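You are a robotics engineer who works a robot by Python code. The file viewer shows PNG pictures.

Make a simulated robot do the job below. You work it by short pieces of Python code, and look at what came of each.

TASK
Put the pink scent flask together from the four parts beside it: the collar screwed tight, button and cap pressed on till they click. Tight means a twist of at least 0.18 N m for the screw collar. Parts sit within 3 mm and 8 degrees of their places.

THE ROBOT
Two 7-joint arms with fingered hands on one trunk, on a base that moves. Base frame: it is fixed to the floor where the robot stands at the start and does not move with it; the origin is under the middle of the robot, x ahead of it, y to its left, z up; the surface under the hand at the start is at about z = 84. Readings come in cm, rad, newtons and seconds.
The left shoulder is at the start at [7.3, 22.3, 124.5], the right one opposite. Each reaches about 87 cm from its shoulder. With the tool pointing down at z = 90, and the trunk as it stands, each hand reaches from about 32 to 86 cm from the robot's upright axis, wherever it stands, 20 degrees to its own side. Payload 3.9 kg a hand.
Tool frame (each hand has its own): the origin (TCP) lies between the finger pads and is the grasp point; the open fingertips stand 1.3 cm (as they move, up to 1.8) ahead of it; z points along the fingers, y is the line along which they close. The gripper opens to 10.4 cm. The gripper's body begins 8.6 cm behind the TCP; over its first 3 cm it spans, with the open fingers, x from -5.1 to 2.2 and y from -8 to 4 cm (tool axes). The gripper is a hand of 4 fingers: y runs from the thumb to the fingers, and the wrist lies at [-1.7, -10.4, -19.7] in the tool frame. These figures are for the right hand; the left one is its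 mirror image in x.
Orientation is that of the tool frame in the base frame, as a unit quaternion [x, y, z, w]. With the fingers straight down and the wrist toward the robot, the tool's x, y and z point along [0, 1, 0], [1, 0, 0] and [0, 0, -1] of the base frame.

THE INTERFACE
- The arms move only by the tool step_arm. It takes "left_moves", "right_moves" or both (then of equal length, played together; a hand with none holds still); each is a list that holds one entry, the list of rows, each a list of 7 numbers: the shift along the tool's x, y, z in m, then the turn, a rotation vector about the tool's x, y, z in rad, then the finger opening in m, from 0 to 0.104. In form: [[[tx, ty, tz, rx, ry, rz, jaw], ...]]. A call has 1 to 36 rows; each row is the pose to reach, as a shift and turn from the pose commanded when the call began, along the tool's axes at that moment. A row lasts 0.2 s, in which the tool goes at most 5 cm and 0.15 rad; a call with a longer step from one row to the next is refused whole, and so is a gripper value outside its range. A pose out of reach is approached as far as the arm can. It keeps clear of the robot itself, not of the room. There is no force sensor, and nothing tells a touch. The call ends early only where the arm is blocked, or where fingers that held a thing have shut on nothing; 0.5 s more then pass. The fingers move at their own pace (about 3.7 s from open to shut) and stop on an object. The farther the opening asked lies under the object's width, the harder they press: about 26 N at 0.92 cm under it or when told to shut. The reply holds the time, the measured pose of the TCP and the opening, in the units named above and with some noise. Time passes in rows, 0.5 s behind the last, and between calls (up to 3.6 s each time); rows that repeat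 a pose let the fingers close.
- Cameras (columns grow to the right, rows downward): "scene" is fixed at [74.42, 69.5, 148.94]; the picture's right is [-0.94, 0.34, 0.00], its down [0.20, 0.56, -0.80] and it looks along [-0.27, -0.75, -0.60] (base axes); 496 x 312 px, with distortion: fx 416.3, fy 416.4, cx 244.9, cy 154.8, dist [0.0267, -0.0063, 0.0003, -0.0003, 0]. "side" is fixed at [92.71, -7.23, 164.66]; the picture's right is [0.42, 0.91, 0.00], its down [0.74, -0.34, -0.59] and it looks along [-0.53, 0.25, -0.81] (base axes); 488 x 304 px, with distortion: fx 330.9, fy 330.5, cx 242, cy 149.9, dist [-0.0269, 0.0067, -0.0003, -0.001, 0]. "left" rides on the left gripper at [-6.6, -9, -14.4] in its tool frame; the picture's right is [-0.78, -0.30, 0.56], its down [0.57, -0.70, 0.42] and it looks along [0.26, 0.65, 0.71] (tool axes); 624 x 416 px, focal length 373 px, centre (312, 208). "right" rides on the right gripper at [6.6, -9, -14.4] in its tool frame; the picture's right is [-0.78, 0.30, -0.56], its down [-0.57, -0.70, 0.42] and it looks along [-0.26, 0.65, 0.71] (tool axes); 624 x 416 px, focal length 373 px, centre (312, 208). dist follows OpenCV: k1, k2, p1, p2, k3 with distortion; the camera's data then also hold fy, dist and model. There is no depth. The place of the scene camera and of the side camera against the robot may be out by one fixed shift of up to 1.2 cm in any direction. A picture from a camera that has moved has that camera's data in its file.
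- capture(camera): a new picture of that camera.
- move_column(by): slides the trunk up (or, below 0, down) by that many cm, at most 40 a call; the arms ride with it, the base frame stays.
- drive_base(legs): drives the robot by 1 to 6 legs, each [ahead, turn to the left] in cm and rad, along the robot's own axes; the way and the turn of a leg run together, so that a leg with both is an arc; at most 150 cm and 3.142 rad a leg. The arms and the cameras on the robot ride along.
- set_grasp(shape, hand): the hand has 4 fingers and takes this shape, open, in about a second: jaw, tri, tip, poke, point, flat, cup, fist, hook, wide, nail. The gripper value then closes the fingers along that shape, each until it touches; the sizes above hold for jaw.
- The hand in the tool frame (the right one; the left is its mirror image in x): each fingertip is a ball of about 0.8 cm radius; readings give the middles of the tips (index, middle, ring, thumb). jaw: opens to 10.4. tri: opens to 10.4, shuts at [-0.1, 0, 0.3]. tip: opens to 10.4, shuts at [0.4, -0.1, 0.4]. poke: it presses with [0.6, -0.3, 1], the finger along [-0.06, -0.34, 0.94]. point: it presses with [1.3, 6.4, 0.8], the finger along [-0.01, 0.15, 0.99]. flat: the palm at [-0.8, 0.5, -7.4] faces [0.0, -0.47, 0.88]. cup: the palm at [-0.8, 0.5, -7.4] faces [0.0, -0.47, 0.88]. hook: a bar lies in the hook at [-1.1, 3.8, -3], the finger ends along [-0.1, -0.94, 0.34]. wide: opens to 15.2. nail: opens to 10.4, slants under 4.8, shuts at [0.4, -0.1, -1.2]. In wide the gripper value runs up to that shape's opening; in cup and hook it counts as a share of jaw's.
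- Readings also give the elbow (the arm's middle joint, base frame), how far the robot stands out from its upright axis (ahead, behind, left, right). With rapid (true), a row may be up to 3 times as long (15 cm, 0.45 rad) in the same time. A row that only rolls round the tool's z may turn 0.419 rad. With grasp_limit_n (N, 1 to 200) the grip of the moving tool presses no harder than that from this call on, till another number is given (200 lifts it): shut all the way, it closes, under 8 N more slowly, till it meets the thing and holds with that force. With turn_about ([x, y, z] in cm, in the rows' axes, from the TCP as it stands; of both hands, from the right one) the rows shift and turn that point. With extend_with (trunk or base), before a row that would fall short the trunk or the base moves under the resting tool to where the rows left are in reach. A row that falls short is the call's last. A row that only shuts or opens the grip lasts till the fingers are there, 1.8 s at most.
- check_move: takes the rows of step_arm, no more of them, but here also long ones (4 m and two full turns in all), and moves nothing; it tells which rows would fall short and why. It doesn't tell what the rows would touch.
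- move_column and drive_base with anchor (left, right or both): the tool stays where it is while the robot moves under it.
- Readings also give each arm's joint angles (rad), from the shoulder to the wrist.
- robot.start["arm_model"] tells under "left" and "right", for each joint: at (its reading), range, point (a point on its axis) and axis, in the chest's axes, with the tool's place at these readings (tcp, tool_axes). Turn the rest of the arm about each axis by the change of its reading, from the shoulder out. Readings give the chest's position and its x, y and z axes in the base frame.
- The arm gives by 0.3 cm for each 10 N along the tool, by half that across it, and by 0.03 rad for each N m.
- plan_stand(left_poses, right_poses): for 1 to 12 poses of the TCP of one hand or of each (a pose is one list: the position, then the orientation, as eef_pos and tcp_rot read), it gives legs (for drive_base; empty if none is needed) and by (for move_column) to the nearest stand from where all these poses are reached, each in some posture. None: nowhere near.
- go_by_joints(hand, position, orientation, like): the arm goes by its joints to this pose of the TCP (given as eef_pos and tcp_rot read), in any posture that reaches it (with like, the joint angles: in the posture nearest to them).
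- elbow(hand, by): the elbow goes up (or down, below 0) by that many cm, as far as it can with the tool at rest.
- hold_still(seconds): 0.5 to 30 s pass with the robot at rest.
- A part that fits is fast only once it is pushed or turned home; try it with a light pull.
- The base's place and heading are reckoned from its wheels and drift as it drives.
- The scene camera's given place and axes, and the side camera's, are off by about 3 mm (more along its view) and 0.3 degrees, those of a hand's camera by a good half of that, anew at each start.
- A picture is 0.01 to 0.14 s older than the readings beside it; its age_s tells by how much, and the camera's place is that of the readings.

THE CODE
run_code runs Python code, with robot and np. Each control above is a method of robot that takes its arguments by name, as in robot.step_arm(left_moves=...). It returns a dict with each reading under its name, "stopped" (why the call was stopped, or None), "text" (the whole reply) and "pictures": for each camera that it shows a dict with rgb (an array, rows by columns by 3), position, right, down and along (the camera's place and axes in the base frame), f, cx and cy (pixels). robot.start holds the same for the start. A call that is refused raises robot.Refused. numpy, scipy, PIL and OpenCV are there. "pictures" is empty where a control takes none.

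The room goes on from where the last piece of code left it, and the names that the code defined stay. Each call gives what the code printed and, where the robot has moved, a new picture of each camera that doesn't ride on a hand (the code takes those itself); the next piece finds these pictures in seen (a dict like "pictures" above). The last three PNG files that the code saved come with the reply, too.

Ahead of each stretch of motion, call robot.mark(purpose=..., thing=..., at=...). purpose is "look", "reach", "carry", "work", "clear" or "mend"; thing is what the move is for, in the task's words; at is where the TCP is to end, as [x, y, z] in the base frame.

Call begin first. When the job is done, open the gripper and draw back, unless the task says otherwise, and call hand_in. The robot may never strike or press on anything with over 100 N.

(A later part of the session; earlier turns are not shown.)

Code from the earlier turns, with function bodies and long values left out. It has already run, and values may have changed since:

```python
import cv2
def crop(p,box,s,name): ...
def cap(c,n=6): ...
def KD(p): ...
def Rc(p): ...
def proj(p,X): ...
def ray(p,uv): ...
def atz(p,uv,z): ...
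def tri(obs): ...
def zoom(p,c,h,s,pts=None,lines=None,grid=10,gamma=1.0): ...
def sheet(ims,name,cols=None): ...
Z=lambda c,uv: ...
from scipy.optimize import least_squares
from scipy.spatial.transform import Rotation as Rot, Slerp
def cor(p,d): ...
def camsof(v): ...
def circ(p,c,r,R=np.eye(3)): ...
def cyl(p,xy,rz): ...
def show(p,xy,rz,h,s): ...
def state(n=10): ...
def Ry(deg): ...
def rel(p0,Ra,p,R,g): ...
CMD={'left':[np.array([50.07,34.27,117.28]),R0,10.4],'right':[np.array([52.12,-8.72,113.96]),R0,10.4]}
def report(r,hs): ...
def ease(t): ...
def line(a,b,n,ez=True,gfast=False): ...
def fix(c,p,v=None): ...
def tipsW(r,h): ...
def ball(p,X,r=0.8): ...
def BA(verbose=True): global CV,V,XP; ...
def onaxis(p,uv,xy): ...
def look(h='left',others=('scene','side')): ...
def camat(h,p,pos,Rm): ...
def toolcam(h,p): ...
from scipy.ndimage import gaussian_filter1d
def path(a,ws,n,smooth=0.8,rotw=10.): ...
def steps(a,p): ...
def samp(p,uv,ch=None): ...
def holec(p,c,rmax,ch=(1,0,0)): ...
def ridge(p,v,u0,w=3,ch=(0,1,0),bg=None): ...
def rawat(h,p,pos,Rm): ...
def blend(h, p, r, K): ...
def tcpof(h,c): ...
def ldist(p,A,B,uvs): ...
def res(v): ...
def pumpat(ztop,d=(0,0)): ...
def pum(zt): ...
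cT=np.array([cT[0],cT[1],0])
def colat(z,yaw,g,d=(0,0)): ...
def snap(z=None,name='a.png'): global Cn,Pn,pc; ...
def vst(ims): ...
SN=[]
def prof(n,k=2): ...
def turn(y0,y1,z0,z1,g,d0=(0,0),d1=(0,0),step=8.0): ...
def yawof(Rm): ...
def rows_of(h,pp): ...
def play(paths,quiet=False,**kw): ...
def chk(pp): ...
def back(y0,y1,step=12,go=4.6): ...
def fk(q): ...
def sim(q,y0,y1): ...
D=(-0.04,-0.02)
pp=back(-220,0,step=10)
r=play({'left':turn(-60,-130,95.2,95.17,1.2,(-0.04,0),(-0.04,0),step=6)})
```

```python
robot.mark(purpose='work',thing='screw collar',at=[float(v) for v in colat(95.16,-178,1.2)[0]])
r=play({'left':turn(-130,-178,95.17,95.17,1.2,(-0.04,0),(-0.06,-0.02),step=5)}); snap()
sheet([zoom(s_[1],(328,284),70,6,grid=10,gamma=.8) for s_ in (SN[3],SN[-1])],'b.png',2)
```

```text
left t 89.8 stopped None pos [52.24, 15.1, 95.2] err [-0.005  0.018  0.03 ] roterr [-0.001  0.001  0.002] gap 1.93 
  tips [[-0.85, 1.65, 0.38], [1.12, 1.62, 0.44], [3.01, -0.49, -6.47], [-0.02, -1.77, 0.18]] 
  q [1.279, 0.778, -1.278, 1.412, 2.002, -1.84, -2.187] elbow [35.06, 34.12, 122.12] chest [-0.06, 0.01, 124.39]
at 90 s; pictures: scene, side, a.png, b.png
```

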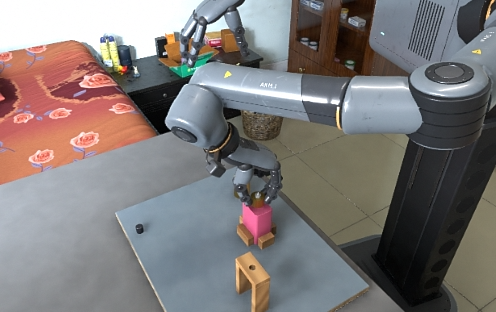

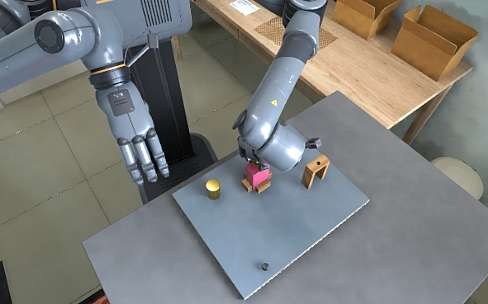

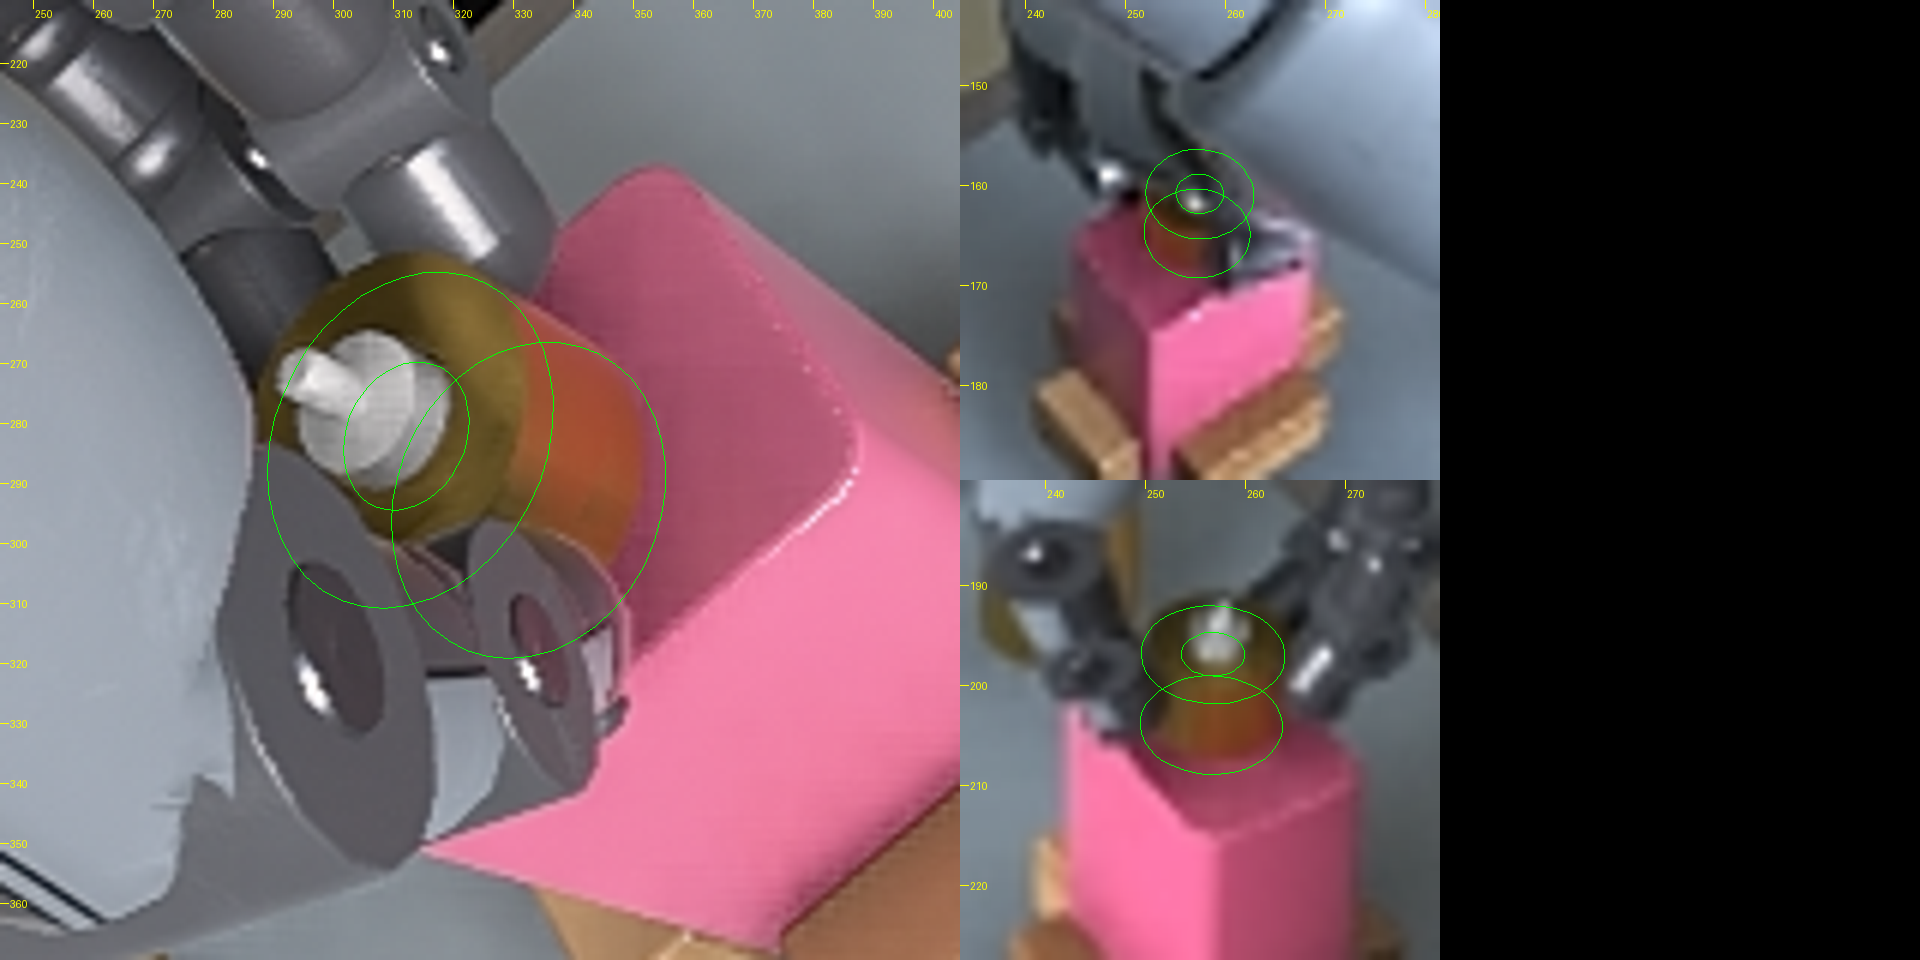

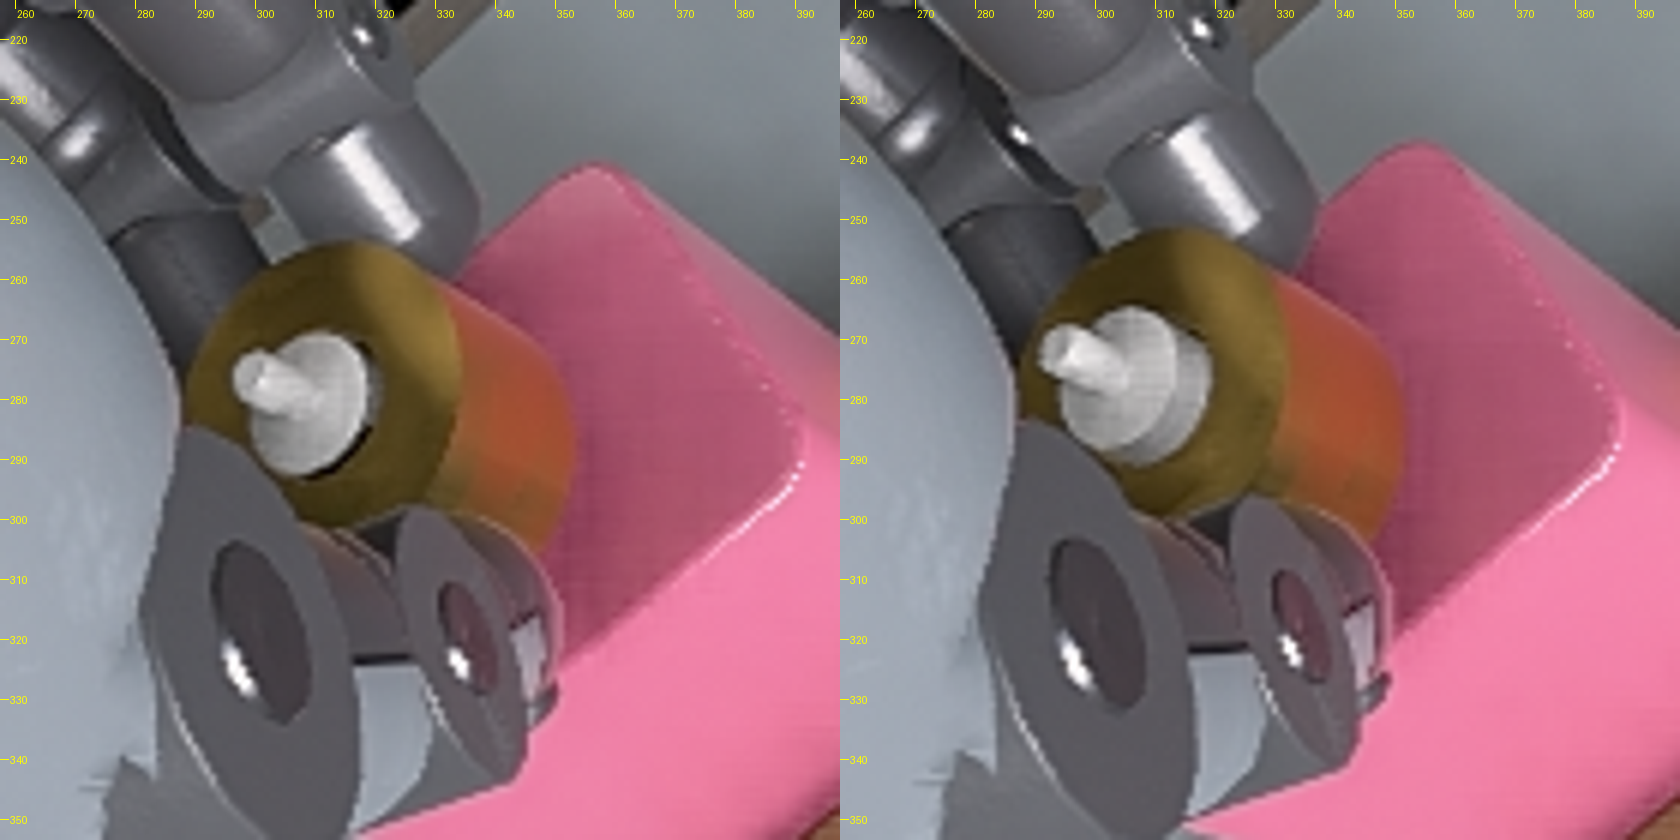

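```python
def fitcirc(tc,z,r,c0,angs,ch,sign,fit_r=False,w=3.0,it=4):
    c=np.array(c0,float); angs=np.radians(angs)
    for k in range(it):
        X=np.c_[c[0]+r*np.cos(angs),c[1]+r*np.sin(angs),z+0*angs]; uv=proj(tc,X)
        X2=np.c_[c[0]+r*np.cos(angs+.01),c[1]+r*np.sin(angs+.01),z+0*angs]; t=proj(tc,X2)-uv; n=np.c_[t[:,1],-t[:,0]]; n/=np.linalg.norm(n,axis=1)[:,None]
        n*=np.sign(np.sum(n*(uv-proj(tc,[c[0],c[1],z])),1))[:,None]
        ww=w if k==0 else 1.5
        s=np.arange(-ww-2,ww+2,0.05); v=samp(tc,uv[:,None]+s[None,:,None]*n[:,None],ch); g=sign*gaussian_filter1d(v,12,order=1,axis=1)
        g[:,np.abs(s)>ww]=-1e9; E=uv+s[np.argmax(g,1)][:,None]*n
        def res(x):
            rr=x[2] if fit_r else r
            return np.sum((proj(tc,np.c_[x[0]+rr*np.cos(angs),x[1]+rr*np.sin(angs),z+0*angs])-E)*n,1)
        o=least_squares(res,list(c)+([r] if fit_r else []),loss='soft_l1',f_scale=.3); c=o.x[:2]
        if fit_r: r=o.x[2]
    return c,r,np.std(o.fun),E
TH=[0,145,145,263,305,305,395,475,565,565,625,695,743]; YW=[85,-60,-60,-178,-220,40,-50,-130,-220,0,-60,-130,-178]
def meas(k,th):
    tc=toolcam('left',SN[k][0]['left'])
    c,rr,sd,E=fitcirc(tc,-0.32,1.335,(0.1,0.08),np.arange(10,130,4),(1,0.3,-1.3),-1)
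    h=-0.08+th/360*0.24
    b,rb,sb,Eb=fitcirc(tc,-0.32-h,0.555,c,np.r_[np.arange(-35,25,5),np.arange(95,145,5)],(0,0,1),-1)
    return c,b,h,sd,sb,np.vstack([E,Eb]),tc
ims=[];A=[];y=[]
for k,(th,yw) in enumerate(zip(TH,YW)):
    c,b,h,sd,sb,E,tc=meas(k,th); sl=(c-tc['position'][:2])/(-0.5-tc['position'][2]); d=b-c+h*sl
    u=sl/np.linalg.norm(sl)
    print(k,th,yw,c,'h',round(d@u/np.linalg.norm(sl),3),'lat',round(d[0]*u[1]-d[1]*u[0],3),round(sd,2),round(sb,2))
    ims.append(zoom(tc,(310,276),28,5,pts=E,grid=0))
sheet(ims,'a.png',5)
```

```text
0 0 85 [0.146 0.049] h -0.215 lat 0.032 0.56 0.49
1 145 -60 [0.126 0.07 ] h -0.082 lat -0.071 0.57 0.18
2 145 -60 [0.171 0.099] h -0.077 lat -0.076 0.5 0.16
3 263 -178 [0.157 0.089] h 0.072 lat 0.005 0.46 0.18
4 305 -220 [0.144 0.084] h 0.07 lat 0.034 0.54 0.13
5 305 40 [0.01  0.079] h -0.011 lat 0.045 0.11 0.27
6 395 -50 [0.195 0.168] h 0.013 lat -0.052 0.36 0.19
7 475 -130 [0.139 0.121] h 0.187 lat -0.03 0.53 0.16
8 565 -220 [0.152 0.158] h 0.226 lat 0.058 0.47 0.14
9 565 0 [0.084 0.124] h 0.021 lat -0.004 0.13 0.33
10 625 -60 [0.188 0.261] h 0.195 lat -0.052 0.48 0.15
11 695 -130 [0.179 0.247] h 0.329 lat -0.014 0.41 0.19
12 743 -178 [0.175 0.257] h 0.361 lat 0.025 0.37 0.13
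at 90 s; pictures: a.png
```

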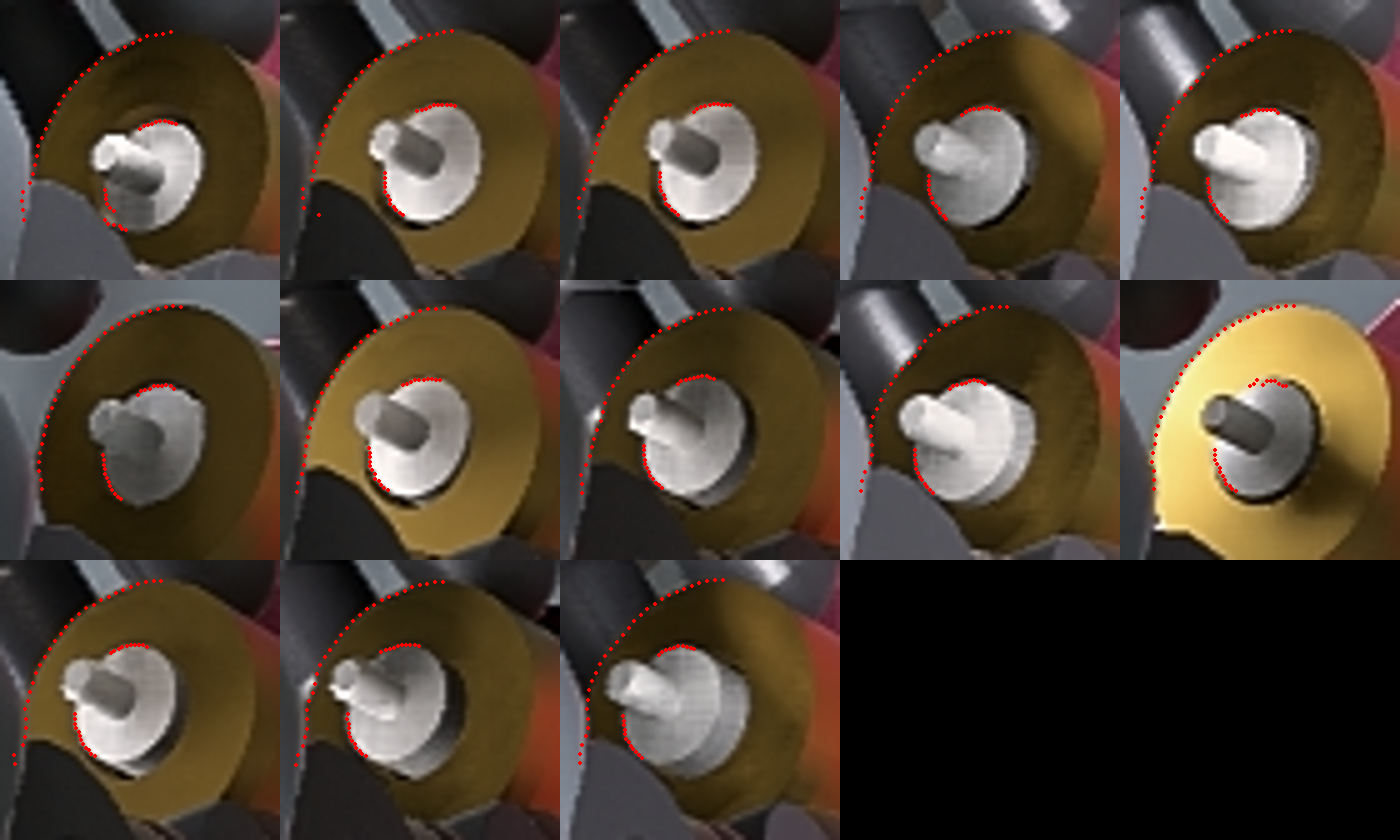

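```python
robot.mark(purpose='work',thing='screw collar',at=[float(v) for v in colat(95.15,-220,1.2)[0]])
cT_old=cT.copy()
pp=turn(-178,-220,95.17,95.15,1.2,(-0.06,-0.02),(0.03,-0.02),step=5)
r=play({'left':pp}); snap(); TH.append(785); YW.append(-220)
sheet([zoom(s_[1],(328,284),70,6,grid=10,gamma=.8) for s_ in (SN[8],SN[-1])],'b.png',2)
def meas(k,th):
    tc=toolcam('left',SN[k][0]['left'])
    c,rr,sd,E=fitcirc(tc,-0.32,1.335,(0.1,0.1),np.arange(40,150,4),(1,0.3,-1.3),-1)
    h=min(-0.12+th/360*0.22,.45)
    b,rb,sb,Eb=fitcirc(tc,-0.32-h,0.555,c,np.r_[np.arange(-35,25,5),np.arange(95,145,5)],(0,0,1),-1)
    sl=(c-tc['position'][:2])/(-0.5-tc['position'][2]); d=b-c+h*sl; u=sl/np.linalg.norm(sl)
    print(k,th,YW[k],c,'h',round(d@u/np.linalg.norm(sl),3),'lat',round(d[0]*u[1]-d[1]*u[0],3),round(sd,2),round(sb,2))
for k,th in enumerate(TH): meas(k,th)
```

```text
left t 92.3 stopped None pos [52.52, 15.07, 95.08] err [ 0.133  0.03  -0.07 ] roterr [0.002 0.001 0.003] gap 1.92 
  tips [[-0.85, 1.65, 0.38], [1.12, 1.62, 0.44], [3.01, -0.49, -6.47], [-0.02, -1.77, 0.18]] 
  q [1.47, 0.73, -1.555, 1.538, 1.862, -1.874, -2.749] elbow [36.21, 31.45, 125.97] chest [-0.02, -0.13, 124.1]
0 0 85 [0.106 0.056] h -0.19 lat 0.068 0.23 0.48
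1 145 -60 [0.109 0.075] h -0.07 lat -0.054 0.22 0.19
2 145 -60 [0.141 0.105] h -0.057 lat -0.049 0.23 0.18
3 263 -178 [0.13  0.094] h 0.091 lat 0.029 0.18 0.19
4 305 -220 [0.119 0.087] h 0.093 lat 0.056 0.22 0.14
5 305 40 [0.02  0.079] h -0.017 lat 0.037 0.11 0.28
6 395 -50 [0.176 0.173] h 0.027 lat -0.034 0.21 0.2
7 475 -130 [0.113 0.123] h 0.21 lat -0.008 0.25 0.18
8 565 -220 [0.137 0.158] h 0.242 lat 0.069 0.27 0.15
9 565 0 [0.076 0.127] h 0.03 lat 0.005 0.12 0.31
10 625 -60 [0.18  0.267] h 0.201 lat -0.042 0.23 0.17
11 695 -130 [0.179 0.251] h 0.332 lat -0.011 0.23 0.22
12 743 -178 [0.166 0.262] h 0.369 lat 0.034 0.24 0.16
13 785 -220 [0.179 0.254] h 0.352 lat 0.064 0.33 0.13
at 92 s; pictures: scene, side, a.png, b.png
```

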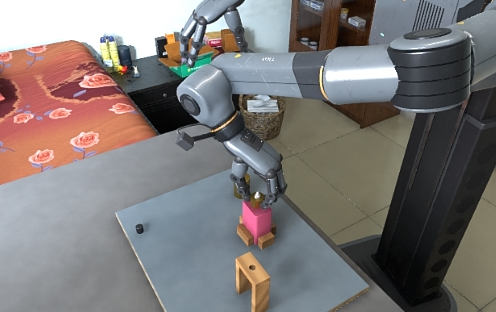

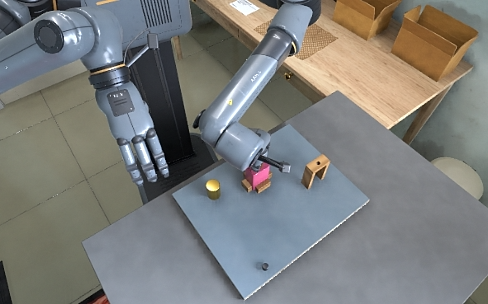

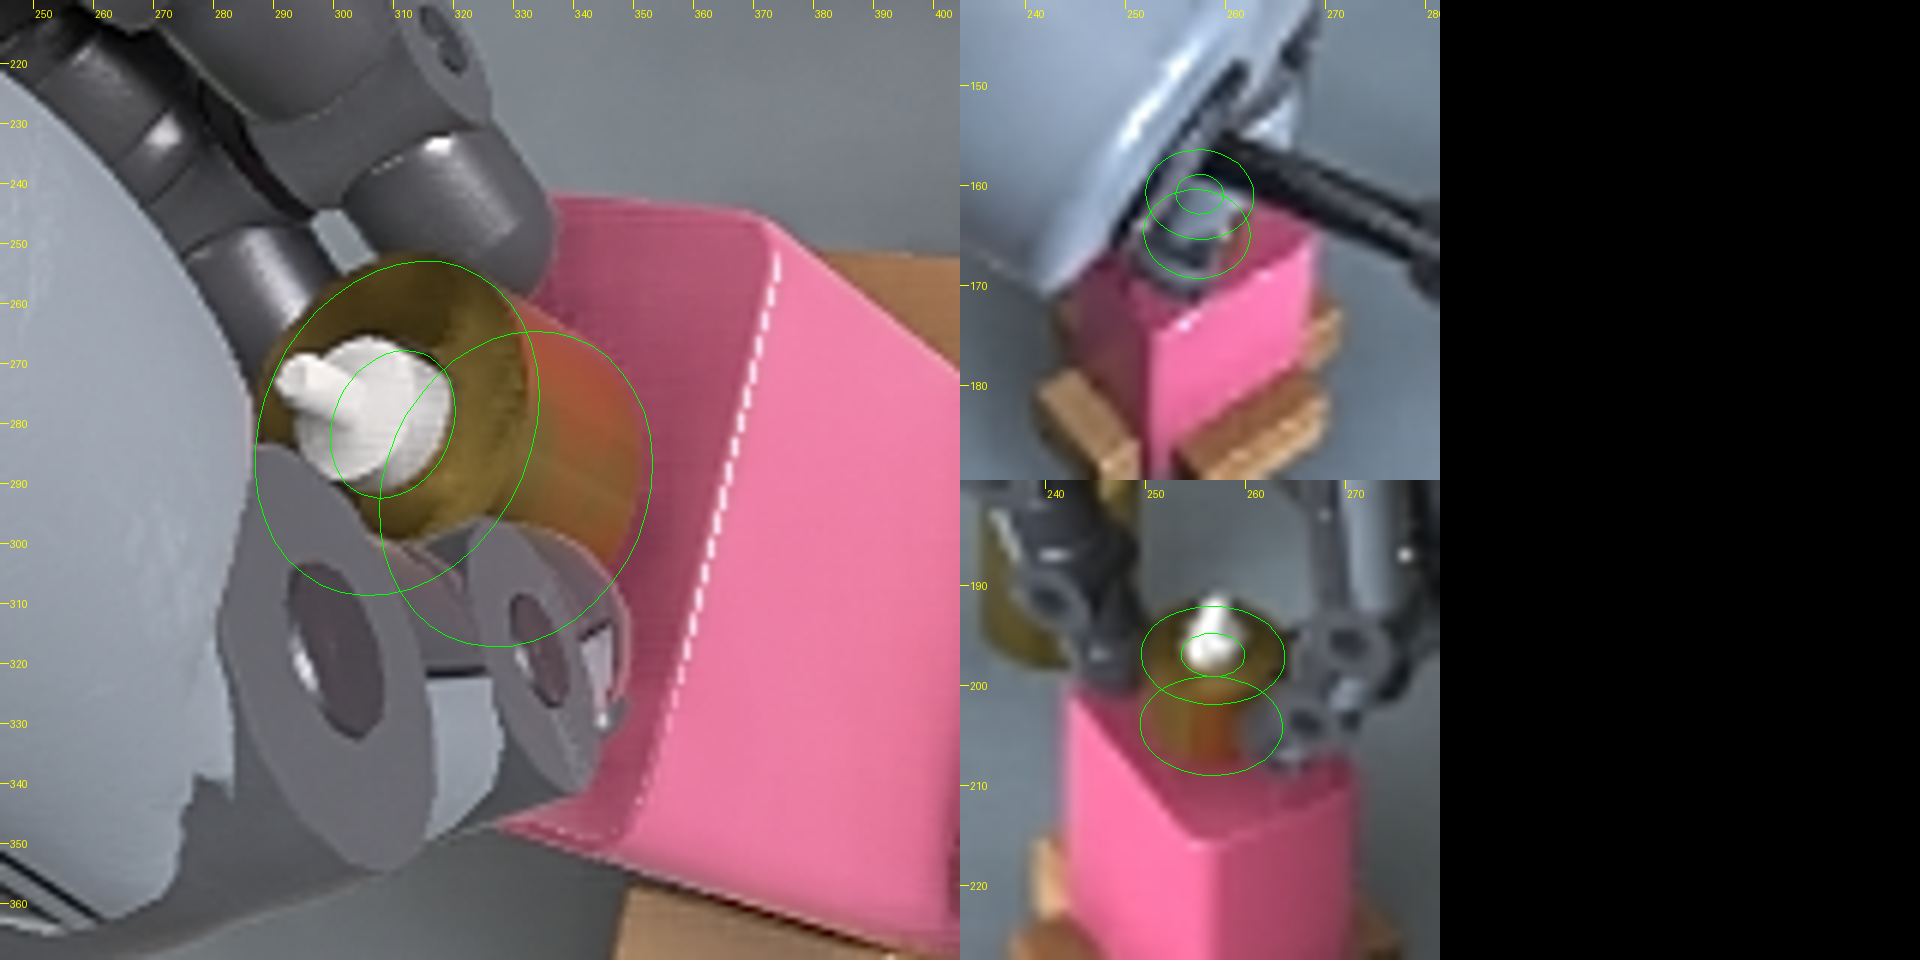

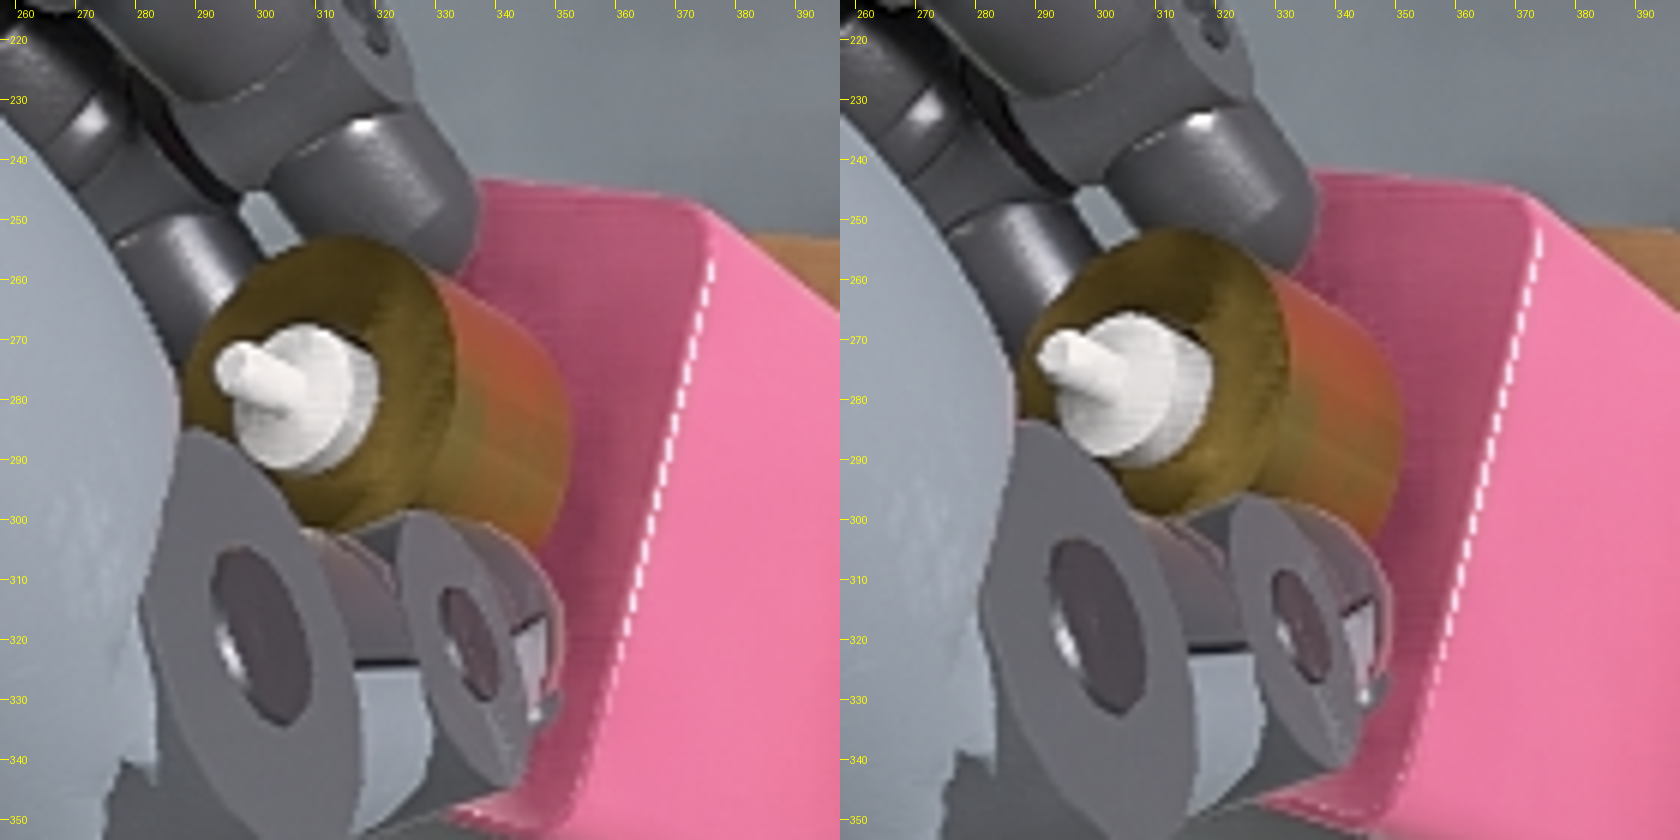

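```python
def gray(p): return np.asarray(p['rgb'],float).mean(2)
def anag(a,b):
    A,B=gray(a),gray(b); B=B*A.mean()/B.mean(); return dict(a,rgb=np.dstack([A,B,B]))
zoom(anag(SN[8][1],SN[13][1]),(312,208),(312,208),2,grid=50).save('a.png')
sheet([zoom(anag(SN[12][1],SN[13][1]),(310,280),80,6,grid=10,gamma=.7),zoom(anag(SN[11][1],SN[12][1]),(310,280),80,6,grid=10,gamma=.7)],'b.png')
for k in (3,12,4,8,13):
    s_=SN[k]; Rm=Rot.from_matrix(Rc(s_[0]['left']).T@Rc(rawat('left',s_[0]['left'],[0,0,0],Rot.identity())))
    print(k,(Rm*s_[3][1].inv()).as_rotvec()*1000,(Rot.from_quat(s_[2]['left_tcp_rot'])*s_[3][1].inv()).as_rotvec()*1000,(Rot.from_matrix(fk(s_[2]['left_joint angles'])[1])*s_[3][1].inv()).as_rotvec()*1000)
```

```text
3 [-0.87   2.718 -5.472] [ 1.389  1.439 -3.792] [ 0.172  2.543 -5.185]
12 [-2.13   4.684  1.937] [-1.439  1.389  1.864] [-1.542  3.576  1.65 ]
4 [-1.759  2.545  0.685] [-0.845  1.813  0.952] [0.499 1.624 2.319]
8 [-0.776  6.623  2.521] [1.089 7.126 2.764] [-0.327  6.219  1.583]
13 [-0.496  3.17   1.399] [1.812 0.845 2.764] [-0.029  0.395  4.027]
at 92 s; pictures: a.png, b.png
```

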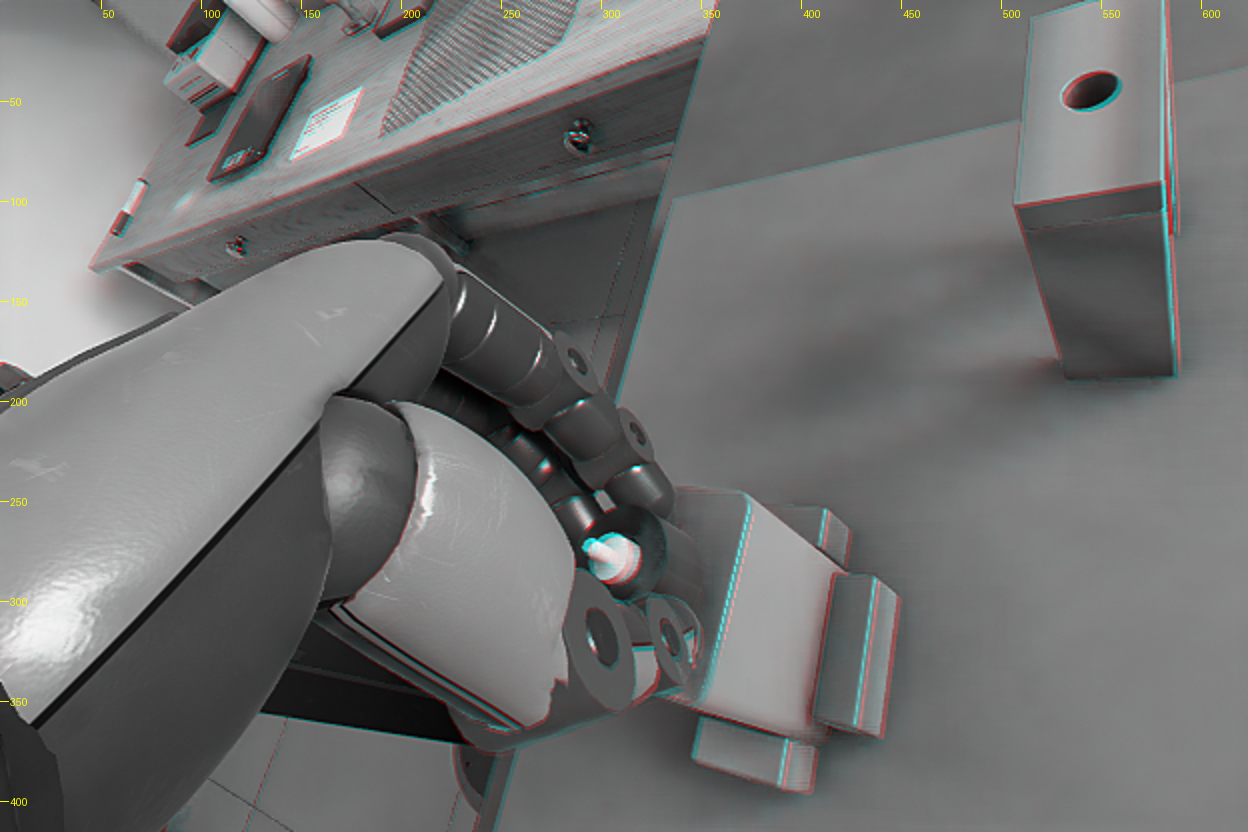

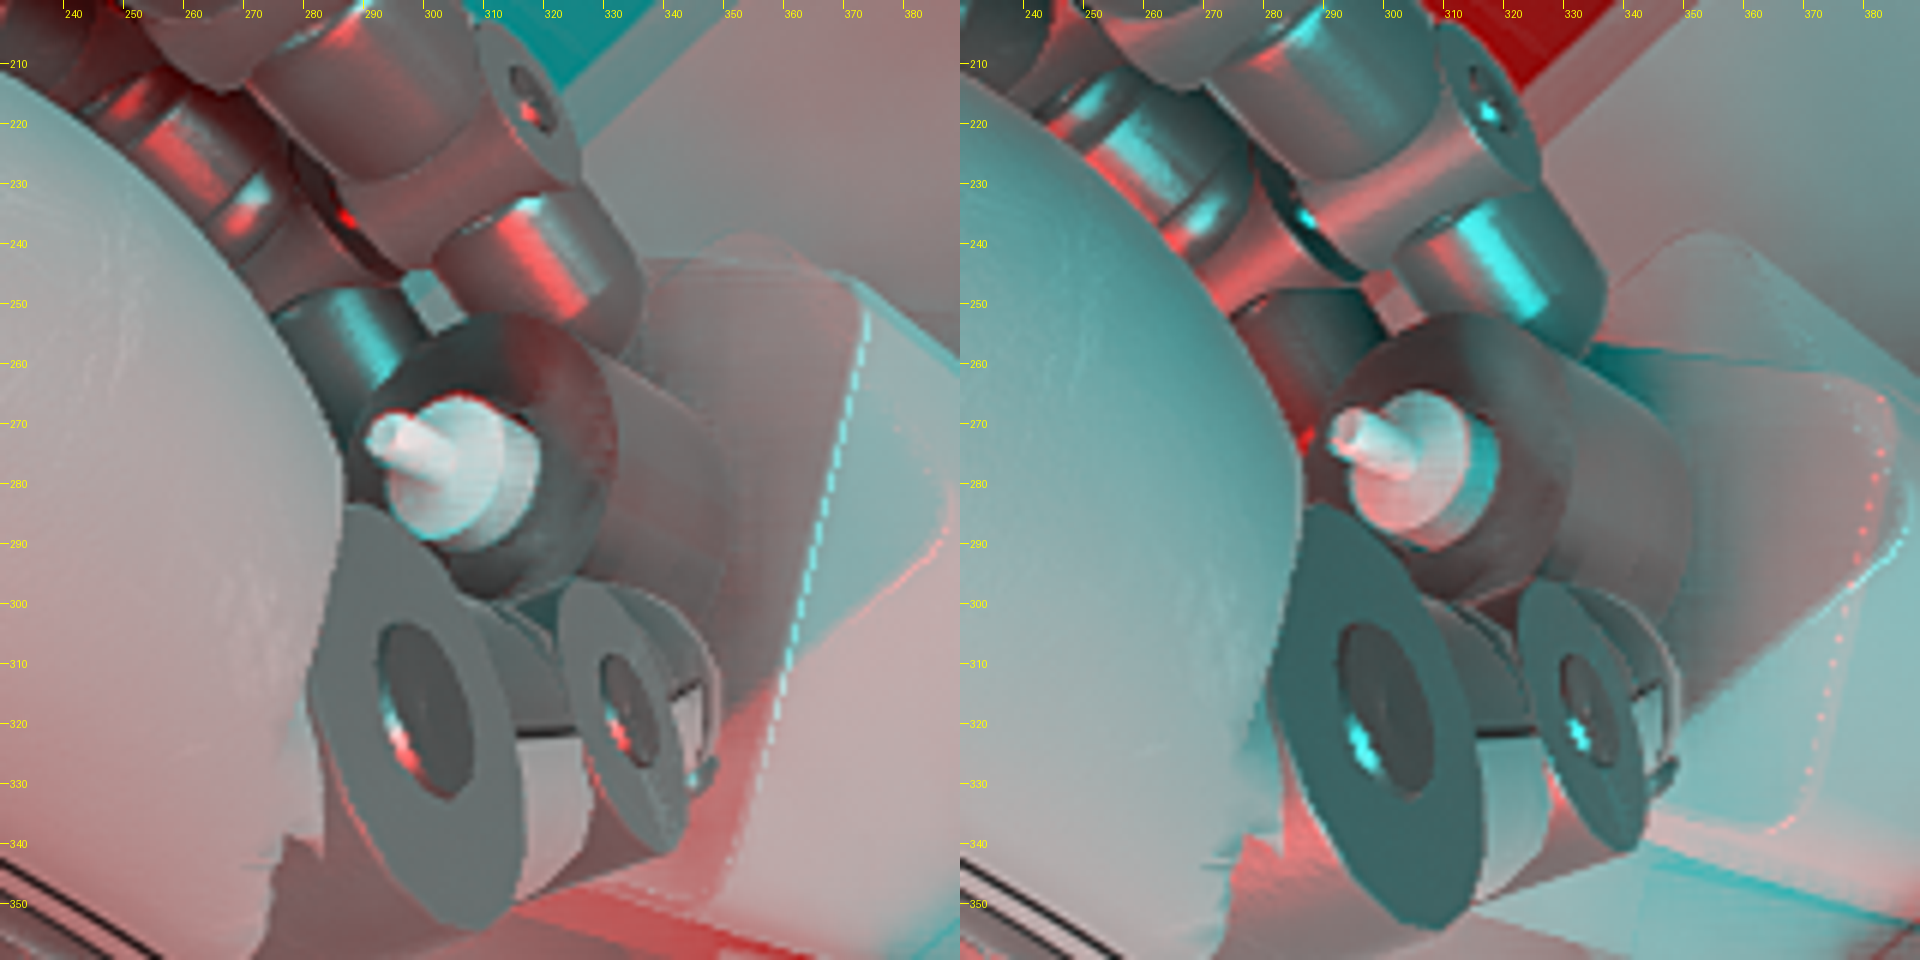

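```python
robot.mark(purpose='reach',thing='screw collar',at=[float(v) for v in colat(95.2,-20,1.5)[0]])
a=CMD['left']
r=play({'left':[[a[0],a[1],4.6]]*2}); snap(); 
def flow(a,b,box):
    x0,y0,x1,y1=box; A=gray(a)[y0:y1,x0:x1].astype(np.float32); B=gray(b)[y0:y1,x0:x1].astype(np.float32)
    W=np.eye(2,3,dtype=np.float32); cc,W=cv2.findTransformECC(A,B,W,cv2.MOTION_TRANSLATION,(3,200,1e-7),None,3); return W[:,2],round(cc,3)
for nm,bx in {'desk':(100,20,260,95),'knob':(270,45,340,85),'stand':(500,20,600,130),'block':(400,250,455,375),'floor':(100,365,220,414)}.items(): print(nm,flow(SN[13][1],SN[14][1],bx))
zoom(anag(SN[13][1],SN[14][1]),(312,208),(312,208),2,grid=50).save('c.png')
pp=back(-220,-20,step=10)[2:]
if chk(pp):
    r=play({'left':pp})
    r=robot.elbow(hand='left',by=float(114-r['left_elbow'][2])); report(r,['left']); snap(95.15,'b.png')
```

```text
left t 93.8 stopped None pos [52.51, 15.08, 95.07] err [ 0.123  0.04  -0.08 ] roterr [ 0.    -0.     0.003] gap 4.58 
  tips [[-0.98, 3.19, 0.36], [1.13, 3.13, 0.4], [2.97, -0.73, -5.5], [0.12, -3.23, 0.36]] 
  q [1.47, 0.73, -1.555, 1.539, 1.862, -1.874, -2.749] elbow [36.21, 31.45, 125.97] chest [-0.02, -0.11, 124.1]
desk (array([-0.621, -0.012], dtype=float32), 0.999)
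knob (array([-0.503, -0.032], dtype=float32), 0.985)
stand (array([-0.3  , -0.209], dtype=float32), 0.987)
block (array([-0.138,  0.02 ], dtype=float32), 0.993)
floor (array([-0.317,  0.055], dtype=float32), 0.979)
23 every row is in reach
left t 98.8 stopped None pos [52.23, 14.99, 95.24] err [-0.047  0.007  0.04 ] roterr [0.    0.    0.001] gap 4.61 
  tips [[-0.98, 3.19, 0.36], [1.13, 3.13, 0.4], [2.99, -0.72, -5.39], [0.12, -3.23, 0.36]] 
  q [1.271, 1.389, -1.707, 2.264, 0.593, -0.745, 1.295] elbow [24.2, 46.52, 128.42] chest [-0.01, -0.03, 124.47]
left t 100.4 stopped None pos [52.17, 15.01, 95.29] err [-0.107  0.027  0.09 ] roterr [-0.    -0.003 -0.002] gap 4.61 
  tips [[-0.98, 3.19, 0.36], [1.13, 3.13, 0.4], [2.99, -0.72, -5.39], [0.12, -3.23, 0.36]] 
  q [0.511, 1.148, -0.843, 2.248, 0.634, -1.084, 0.866] elbow [19.77, 46.44, 114.12] chest [-0.02, -0.03, 124.46]
at 100 s; pictures: scene, side, a.png, c.png, b.png
```

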